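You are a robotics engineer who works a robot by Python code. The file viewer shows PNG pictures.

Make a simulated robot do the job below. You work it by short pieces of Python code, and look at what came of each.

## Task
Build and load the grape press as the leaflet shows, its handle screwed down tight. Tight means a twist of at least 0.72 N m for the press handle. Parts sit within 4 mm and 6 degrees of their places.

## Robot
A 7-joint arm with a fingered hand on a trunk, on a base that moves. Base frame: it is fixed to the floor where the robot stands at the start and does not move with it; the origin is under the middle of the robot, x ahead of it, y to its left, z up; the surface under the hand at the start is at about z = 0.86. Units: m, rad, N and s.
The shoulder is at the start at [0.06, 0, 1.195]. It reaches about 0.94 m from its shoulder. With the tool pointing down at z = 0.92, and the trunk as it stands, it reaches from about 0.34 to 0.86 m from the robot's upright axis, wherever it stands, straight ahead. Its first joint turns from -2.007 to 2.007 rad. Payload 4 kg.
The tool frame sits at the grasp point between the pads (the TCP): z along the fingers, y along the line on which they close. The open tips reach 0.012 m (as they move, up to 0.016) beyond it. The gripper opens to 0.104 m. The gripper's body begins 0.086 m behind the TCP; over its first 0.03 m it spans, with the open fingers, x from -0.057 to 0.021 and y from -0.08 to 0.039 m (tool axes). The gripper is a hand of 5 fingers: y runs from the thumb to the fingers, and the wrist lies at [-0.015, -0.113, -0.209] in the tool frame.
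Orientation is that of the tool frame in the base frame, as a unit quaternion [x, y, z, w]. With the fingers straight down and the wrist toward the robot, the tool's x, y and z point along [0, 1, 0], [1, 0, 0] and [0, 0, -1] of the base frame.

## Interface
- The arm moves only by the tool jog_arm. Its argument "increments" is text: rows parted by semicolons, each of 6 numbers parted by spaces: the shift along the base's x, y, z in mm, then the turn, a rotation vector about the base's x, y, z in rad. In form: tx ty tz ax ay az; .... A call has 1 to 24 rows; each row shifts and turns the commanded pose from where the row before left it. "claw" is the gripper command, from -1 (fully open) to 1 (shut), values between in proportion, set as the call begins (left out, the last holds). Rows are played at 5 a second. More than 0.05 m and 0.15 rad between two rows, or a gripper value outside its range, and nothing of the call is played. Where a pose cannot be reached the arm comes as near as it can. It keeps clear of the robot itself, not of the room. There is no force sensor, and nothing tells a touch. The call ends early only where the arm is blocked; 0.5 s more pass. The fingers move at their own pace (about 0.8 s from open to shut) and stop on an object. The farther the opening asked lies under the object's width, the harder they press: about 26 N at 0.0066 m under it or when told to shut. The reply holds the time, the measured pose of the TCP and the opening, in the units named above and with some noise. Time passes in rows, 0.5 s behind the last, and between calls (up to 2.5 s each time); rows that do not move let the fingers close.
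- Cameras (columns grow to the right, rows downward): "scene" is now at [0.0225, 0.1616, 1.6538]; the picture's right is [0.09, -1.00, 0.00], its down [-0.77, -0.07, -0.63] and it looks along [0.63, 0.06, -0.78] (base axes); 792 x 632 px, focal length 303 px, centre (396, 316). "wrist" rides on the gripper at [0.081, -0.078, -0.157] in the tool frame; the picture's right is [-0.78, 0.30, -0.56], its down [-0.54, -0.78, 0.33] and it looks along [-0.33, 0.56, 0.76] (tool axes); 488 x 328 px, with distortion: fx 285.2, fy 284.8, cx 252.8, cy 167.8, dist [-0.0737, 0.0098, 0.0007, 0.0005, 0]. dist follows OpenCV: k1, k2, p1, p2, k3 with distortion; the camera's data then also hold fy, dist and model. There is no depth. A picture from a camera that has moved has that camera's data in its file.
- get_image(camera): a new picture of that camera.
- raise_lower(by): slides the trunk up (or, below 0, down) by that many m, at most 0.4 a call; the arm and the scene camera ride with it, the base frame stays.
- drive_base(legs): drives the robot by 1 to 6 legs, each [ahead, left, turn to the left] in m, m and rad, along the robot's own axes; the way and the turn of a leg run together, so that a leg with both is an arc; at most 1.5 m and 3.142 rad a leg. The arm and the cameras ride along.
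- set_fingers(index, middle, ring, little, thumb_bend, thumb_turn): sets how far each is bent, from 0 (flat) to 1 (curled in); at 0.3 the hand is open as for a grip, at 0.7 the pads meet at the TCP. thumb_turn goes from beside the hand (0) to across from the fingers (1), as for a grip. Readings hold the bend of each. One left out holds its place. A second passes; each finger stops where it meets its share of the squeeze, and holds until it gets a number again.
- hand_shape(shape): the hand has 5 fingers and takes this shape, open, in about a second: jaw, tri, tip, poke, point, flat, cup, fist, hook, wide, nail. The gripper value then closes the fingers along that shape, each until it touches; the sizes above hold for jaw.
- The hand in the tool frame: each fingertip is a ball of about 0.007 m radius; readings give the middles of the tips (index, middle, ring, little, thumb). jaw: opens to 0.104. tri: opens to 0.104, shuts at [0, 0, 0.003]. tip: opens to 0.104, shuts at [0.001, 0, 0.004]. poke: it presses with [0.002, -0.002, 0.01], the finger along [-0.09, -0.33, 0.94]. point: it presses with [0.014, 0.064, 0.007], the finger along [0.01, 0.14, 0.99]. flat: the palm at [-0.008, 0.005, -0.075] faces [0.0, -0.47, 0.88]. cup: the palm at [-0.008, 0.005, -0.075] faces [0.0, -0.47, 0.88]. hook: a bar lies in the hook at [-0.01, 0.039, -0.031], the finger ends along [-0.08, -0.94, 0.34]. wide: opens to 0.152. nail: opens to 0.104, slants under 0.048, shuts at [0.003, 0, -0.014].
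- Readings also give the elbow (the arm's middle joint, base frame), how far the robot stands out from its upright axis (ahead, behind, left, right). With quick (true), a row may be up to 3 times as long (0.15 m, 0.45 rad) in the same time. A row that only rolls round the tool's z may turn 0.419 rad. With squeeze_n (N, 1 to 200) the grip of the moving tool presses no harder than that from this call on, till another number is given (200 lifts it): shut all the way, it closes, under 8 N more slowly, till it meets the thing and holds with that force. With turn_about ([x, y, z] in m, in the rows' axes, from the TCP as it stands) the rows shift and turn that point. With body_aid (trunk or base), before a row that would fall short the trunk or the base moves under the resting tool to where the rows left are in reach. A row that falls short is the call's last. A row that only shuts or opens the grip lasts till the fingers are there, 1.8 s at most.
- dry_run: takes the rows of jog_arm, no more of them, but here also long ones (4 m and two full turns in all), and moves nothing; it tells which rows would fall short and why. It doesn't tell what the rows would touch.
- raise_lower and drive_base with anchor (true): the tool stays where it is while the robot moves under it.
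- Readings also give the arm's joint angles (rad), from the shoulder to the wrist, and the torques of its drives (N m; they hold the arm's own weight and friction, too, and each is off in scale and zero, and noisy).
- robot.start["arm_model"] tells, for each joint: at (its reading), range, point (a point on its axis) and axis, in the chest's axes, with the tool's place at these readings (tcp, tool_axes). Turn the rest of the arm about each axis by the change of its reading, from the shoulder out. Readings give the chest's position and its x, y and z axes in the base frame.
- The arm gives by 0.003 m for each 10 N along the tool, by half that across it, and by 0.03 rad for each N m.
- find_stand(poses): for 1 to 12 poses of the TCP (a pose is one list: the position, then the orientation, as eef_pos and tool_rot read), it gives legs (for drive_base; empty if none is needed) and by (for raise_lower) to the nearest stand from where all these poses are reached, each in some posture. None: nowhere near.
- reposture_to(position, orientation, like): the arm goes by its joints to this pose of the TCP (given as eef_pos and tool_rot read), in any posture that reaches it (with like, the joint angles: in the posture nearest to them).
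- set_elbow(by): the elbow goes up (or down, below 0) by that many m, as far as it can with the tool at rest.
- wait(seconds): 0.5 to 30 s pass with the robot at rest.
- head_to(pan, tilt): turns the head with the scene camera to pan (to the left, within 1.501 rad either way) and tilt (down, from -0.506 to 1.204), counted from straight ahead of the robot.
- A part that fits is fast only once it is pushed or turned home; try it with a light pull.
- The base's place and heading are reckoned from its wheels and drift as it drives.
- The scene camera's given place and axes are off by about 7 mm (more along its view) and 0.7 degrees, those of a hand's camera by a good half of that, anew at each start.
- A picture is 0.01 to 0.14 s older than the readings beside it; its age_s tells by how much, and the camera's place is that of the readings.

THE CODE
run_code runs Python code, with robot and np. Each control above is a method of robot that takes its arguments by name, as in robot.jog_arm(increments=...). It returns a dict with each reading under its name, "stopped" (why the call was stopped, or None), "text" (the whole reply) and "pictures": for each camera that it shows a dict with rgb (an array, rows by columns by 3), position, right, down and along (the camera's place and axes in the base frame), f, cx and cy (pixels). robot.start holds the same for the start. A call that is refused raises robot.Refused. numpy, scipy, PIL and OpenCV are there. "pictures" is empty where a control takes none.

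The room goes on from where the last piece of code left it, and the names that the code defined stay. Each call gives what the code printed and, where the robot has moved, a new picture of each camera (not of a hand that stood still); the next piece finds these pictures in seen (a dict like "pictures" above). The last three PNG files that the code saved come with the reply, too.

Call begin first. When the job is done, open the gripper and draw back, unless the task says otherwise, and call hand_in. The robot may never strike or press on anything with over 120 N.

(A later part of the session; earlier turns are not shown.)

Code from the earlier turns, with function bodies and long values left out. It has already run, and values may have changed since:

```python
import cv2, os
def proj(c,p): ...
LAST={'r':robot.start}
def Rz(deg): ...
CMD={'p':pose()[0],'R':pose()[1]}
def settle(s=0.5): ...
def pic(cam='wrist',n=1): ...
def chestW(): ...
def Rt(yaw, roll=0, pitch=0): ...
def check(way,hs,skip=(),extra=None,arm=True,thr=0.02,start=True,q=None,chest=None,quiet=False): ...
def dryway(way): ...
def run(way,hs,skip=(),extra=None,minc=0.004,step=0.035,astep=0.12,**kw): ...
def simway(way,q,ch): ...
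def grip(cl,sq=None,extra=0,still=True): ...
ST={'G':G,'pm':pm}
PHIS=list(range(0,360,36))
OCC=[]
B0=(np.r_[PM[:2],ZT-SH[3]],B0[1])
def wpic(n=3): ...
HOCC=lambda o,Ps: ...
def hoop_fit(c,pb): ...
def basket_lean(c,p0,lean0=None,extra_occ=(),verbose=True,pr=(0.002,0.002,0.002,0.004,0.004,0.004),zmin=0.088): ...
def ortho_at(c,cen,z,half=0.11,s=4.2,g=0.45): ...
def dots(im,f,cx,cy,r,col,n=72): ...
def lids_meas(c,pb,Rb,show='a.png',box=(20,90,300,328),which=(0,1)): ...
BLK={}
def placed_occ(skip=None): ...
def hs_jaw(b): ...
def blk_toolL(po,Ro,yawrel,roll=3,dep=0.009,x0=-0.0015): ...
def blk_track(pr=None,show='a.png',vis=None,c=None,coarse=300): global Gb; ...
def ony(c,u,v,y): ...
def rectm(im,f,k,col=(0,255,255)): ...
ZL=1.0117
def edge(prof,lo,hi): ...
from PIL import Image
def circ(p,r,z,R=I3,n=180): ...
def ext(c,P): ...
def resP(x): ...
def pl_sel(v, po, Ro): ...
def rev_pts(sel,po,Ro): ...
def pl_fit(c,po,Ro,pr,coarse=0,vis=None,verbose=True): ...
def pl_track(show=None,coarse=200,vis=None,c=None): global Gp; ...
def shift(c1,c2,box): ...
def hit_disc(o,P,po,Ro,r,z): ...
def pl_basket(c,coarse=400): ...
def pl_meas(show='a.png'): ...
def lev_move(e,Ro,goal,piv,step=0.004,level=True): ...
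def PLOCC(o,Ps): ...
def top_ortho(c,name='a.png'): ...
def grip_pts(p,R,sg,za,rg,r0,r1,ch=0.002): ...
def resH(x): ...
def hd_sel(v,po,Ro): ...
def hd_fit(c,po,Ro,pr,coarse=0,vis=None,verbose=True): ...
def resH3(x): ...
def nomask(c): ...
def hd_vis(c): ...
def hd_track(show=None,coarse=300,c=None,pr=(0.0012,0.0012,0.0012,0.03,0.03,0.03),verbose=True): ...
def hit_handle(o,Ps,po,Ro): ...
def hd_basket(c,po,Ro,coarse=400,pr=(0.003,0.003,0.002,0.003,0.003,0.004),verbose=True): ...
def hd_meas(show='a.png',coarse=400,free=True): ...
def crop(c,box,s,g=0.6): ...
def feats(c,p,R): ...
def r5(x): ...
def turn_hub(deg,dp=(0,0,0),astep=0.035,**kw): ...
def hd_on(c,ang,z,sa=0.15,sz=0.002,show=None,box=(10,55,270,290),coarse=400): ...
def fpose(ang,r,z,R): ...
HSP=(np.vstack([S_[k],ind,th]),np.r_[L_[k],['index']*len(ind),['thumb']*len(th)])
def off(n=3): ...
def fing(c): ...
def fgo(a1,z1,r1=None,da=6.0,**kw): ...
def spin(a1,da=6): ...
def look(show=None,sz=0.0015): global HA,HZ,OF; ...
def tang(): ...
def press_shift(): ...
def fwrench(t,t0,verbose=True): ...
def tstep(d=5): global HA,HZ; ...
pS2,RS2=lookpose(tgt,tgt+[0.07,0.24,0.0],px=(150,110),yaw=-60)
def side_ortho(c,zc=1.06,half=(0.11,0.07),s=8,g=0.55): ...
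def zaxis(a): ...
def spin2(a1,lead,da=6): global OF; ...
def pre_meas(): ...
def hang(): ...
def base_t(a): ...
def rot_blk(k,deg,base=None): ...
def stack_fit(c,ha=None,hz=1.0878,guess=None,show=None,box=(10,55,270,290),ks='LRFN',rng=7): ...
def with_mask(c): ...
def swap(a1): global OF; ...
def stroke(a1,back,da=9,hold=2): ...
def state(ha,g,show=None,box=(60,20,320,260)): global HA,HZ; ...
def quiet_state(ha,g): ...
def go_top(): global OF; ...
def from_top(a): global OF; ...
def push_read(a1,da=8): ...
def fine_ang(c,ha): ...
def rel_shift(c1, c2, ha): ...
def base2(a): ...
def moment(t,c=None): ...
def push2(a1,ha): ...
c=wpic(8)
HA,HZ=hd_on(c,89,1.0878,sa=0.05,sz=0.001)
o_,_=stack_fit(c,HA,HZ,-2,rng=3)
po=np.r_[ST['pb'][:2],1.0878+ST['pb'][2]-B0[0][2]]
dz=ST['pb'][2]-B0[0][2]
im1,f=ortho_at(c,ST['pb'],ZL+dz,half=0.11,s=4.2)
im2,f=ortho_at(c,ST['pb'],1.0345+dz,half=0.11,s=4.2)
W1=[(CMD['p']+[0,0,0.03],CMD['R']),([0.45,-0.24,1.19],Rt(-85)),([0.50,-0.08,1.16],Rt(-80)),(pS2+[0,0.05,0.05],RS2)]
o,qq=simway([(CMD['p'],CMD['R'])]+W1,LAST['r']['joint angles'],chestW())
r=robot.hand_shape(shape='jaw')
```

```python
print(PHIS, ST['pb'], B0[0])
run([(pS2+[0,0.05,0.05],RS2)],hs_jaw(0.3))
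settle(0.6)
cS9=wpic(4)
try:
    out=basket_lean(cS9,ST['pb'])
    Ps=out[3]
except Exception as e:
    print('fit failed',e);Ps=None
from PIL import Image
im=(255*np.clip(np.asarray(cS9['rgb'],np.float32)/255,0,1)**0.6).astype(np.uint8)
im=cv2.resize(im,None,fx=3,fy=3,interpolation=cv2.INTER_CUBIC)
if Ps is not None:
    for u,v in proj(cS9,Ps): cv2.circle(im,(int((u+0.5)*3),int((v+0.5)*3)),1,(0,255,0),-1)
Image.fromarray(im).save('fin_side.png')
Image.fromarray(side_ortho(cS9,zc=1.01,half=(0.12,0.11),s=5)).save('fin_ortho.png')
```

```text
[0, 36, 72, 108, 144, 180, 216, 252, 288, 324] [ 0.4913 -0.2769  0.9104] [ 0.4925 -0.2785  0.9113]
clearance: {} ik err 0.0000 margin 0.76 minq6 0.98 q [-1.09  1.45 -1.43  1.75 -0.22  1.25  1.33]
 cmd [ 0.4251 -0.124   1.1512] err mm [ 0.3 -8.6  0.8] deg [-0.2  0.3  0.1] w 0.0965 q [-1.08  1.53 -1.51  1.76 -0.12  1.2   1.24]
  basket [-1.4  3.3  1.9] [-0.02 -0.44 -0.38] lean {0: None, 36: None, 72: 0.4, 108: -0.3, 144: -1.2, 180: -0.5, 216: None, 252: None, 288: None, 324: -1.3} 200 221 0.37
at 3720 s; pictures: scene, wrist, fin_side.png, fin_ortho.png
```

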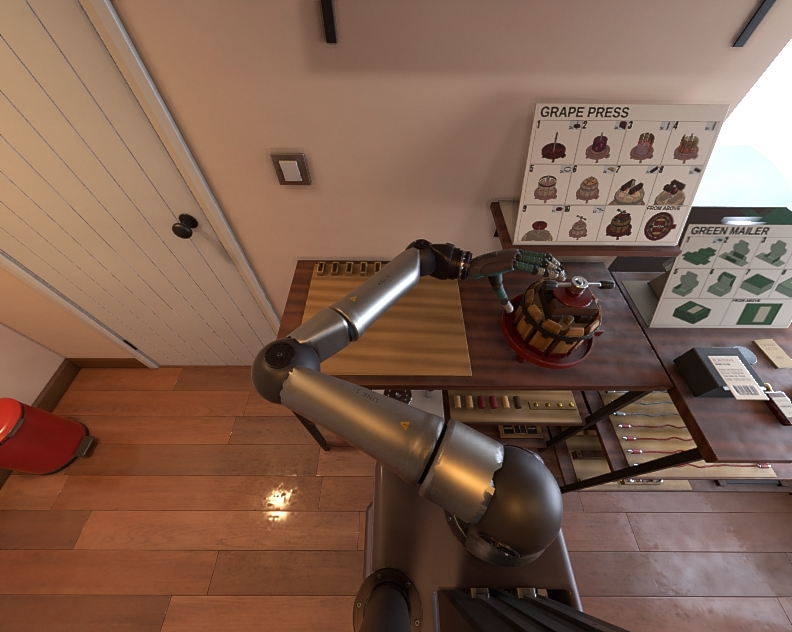

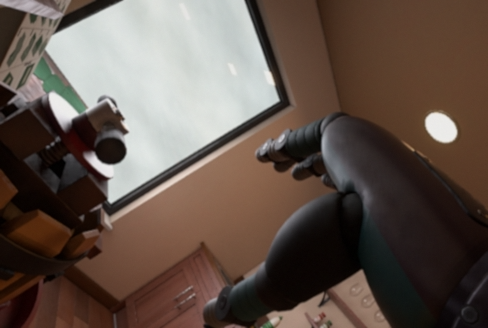

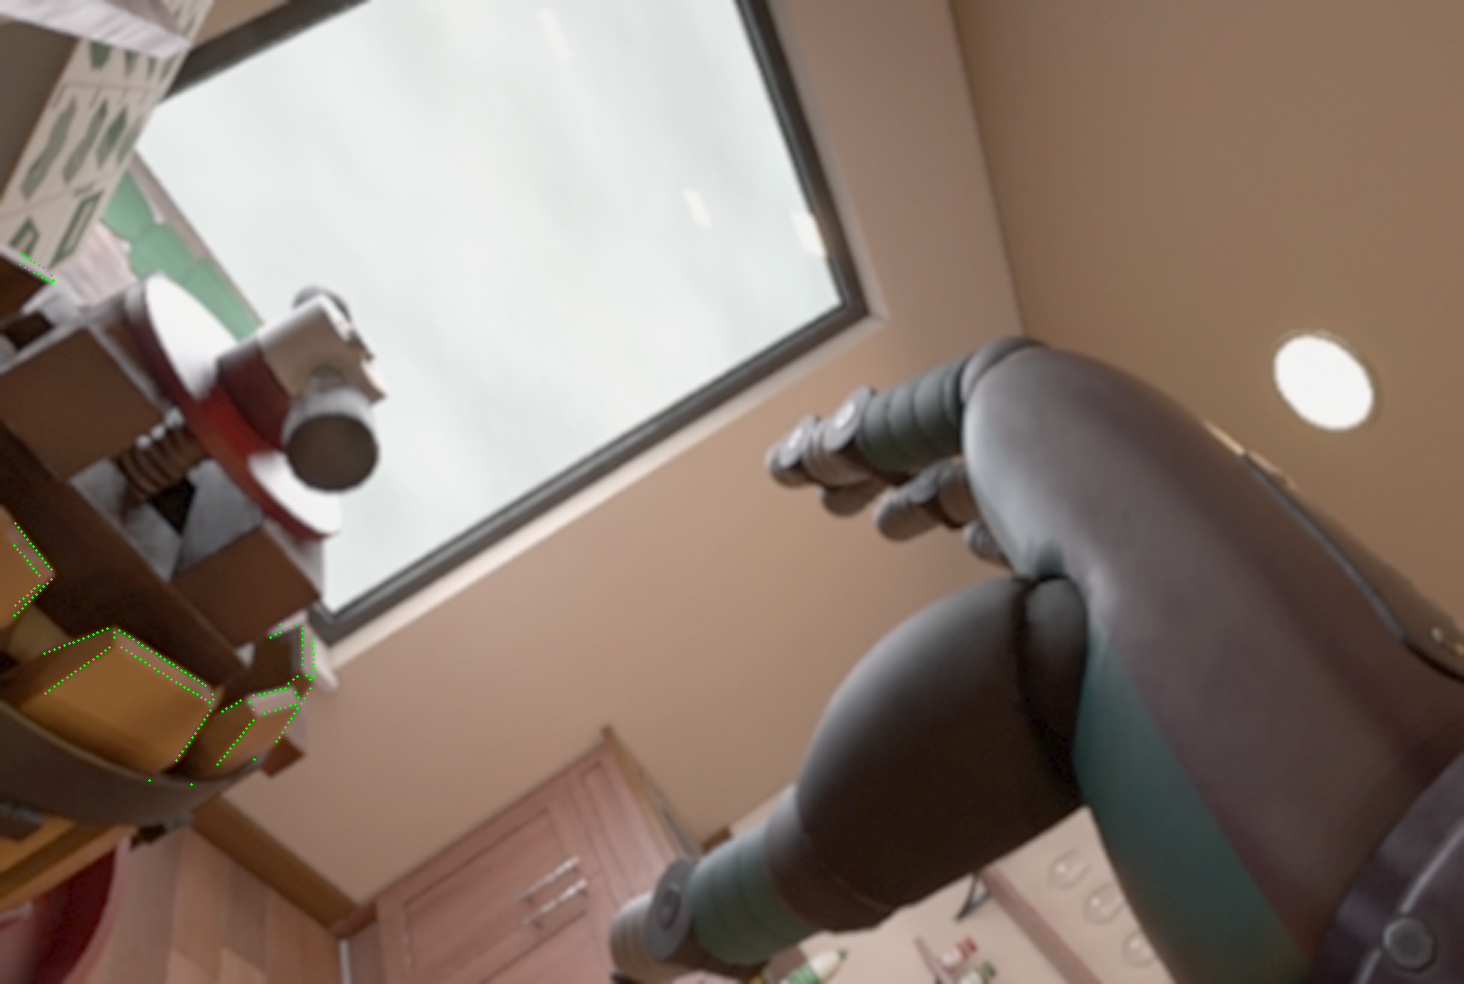

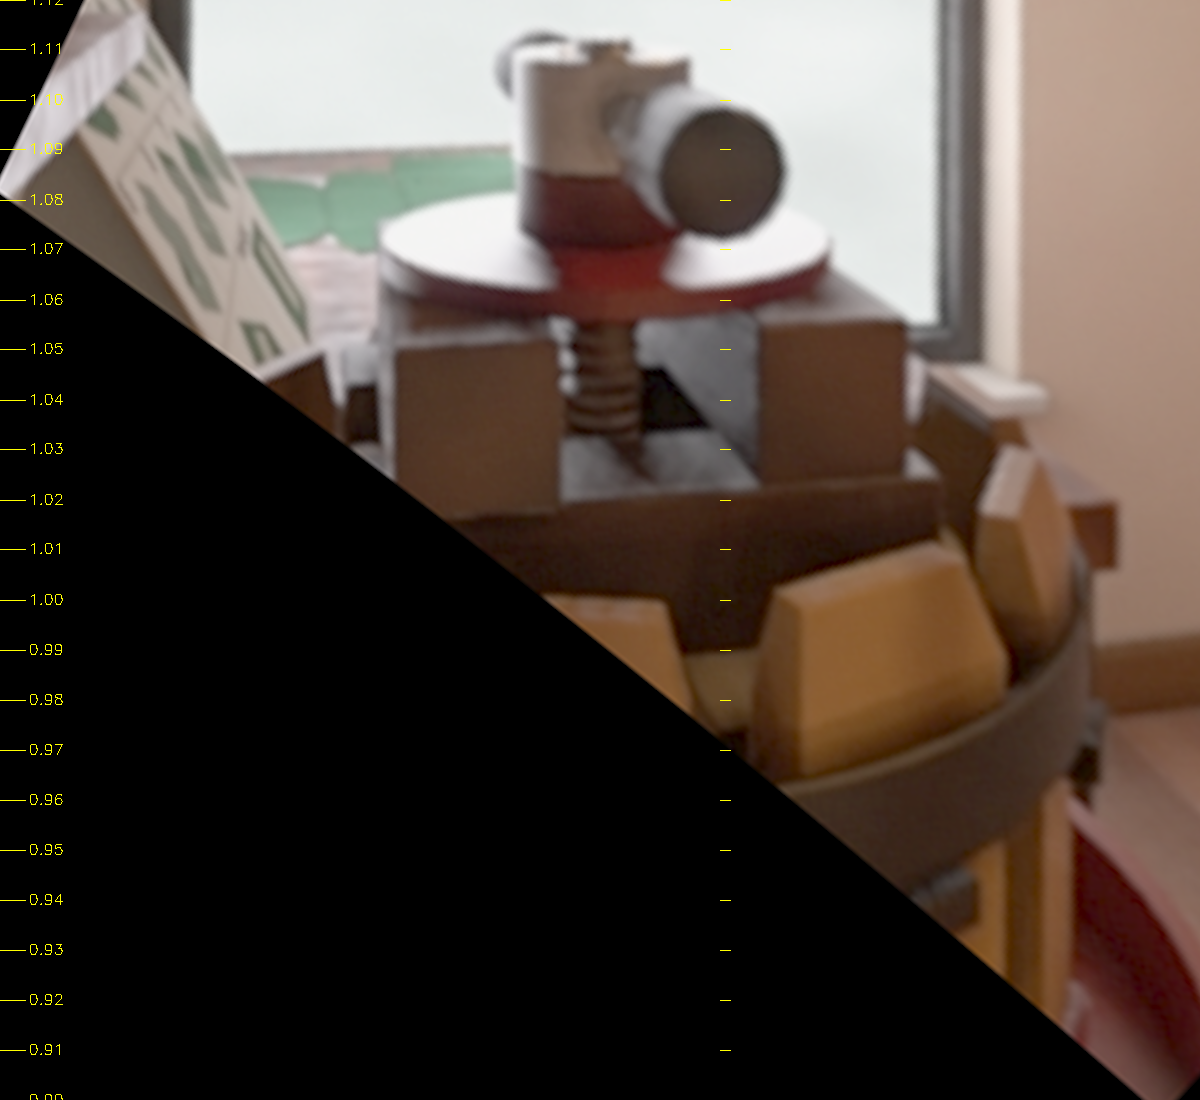

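```python
W2=[([0.49,-0.06,1.17],Rt(-80)),([0.50,0.08,1.14],Rt(-45))]
o,qq=simway([(CMD['p'],CMD['R'])]+W2,LAST['r']['joint angles'],chestW())
print('\n'.join(o))
run(W2,hs_jaw(0.3))
r=settle(1.0)
c=pic('scene',3)
im=np.asarray(c['rgb'],np.float32)
a=(255*np.clip(im[90:400,470:750]/255,0,1)**0.75).astype(np.uint8)
Image.fromarray(cv2.resize(a,None,fx=4,fy=4,interpolation=cv2.INTER_CUBIC)).save('fin_scene.png')
print(r['gripper_width'], r['eef_pos'])
```

```text
[0] amp 0.2 mg 0.79 q6min 1.03 e 0.000 q [-1.15  0.79 -1.56  1.78  0.25  1.03  1.03]
[1] amp 0.6 mg 0.49 q6min 0.75 e 0.000 q [-1.46  0.69 -1.46  1.89  0.24  0.75  0.83]
clearance: {} ik err 0.0000 margin 0.54 minq6 0.74 q [-1.41  0.54 -1.31  1.89 -0.03  0.74  1.05]
 cmd [0.5  0.08 1.14] err mm [ 0.7 -8.7 -1. ] deg [-0.2  0.2  0.2] w 0.0965 q [-1.45  0.67 -1.46  1.9   0.23  0.74  0.82]
0.0965 [0.5714, 0.3199, 1.1398]
at 3728 s; pictures: scene, wrist, fin_scene.png
```

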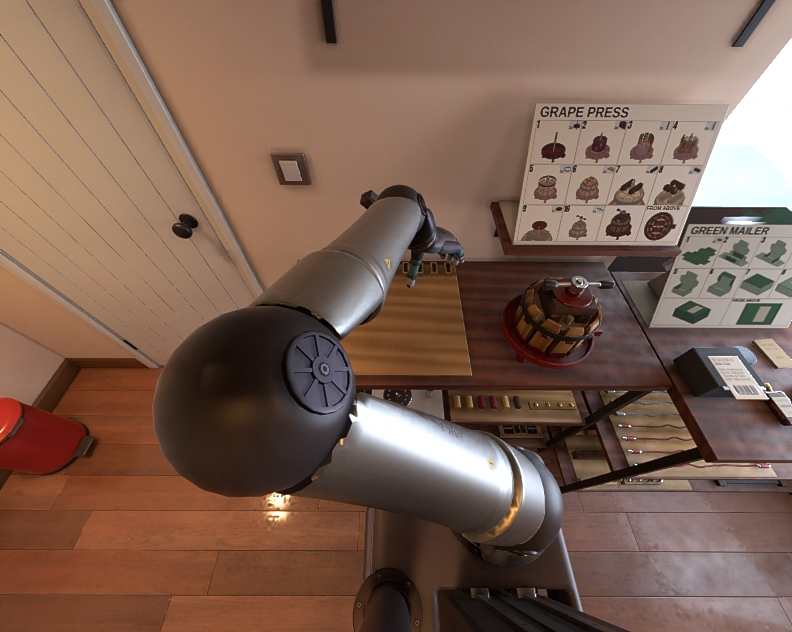

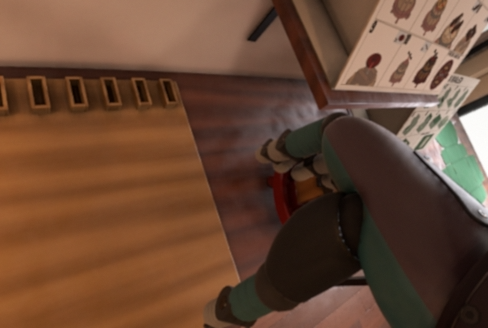

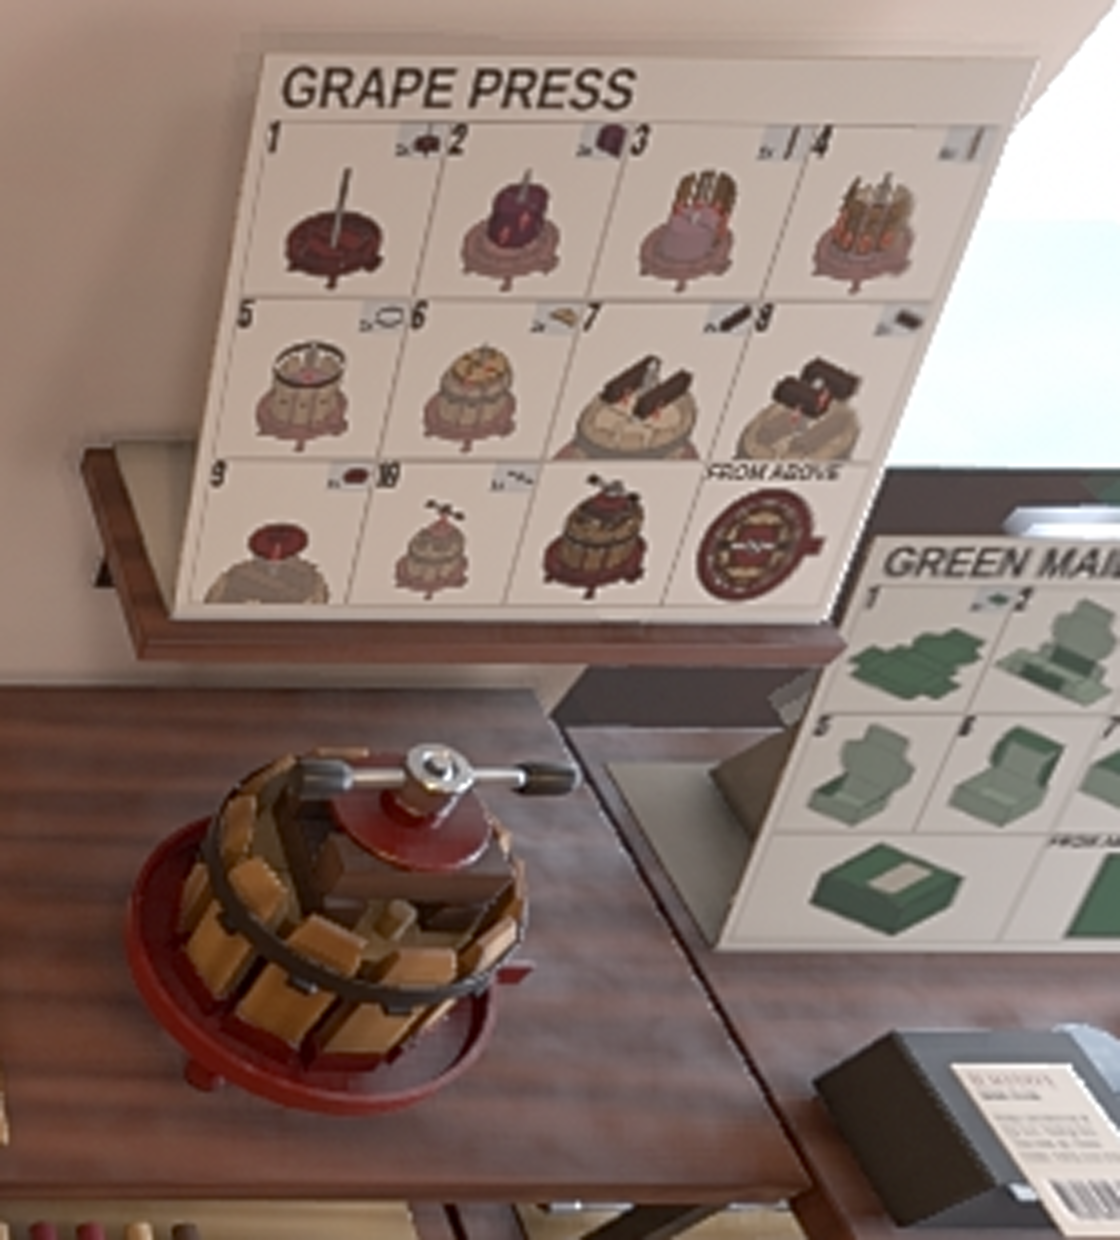

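Request:
hand_in()

```text
Handed in.
```

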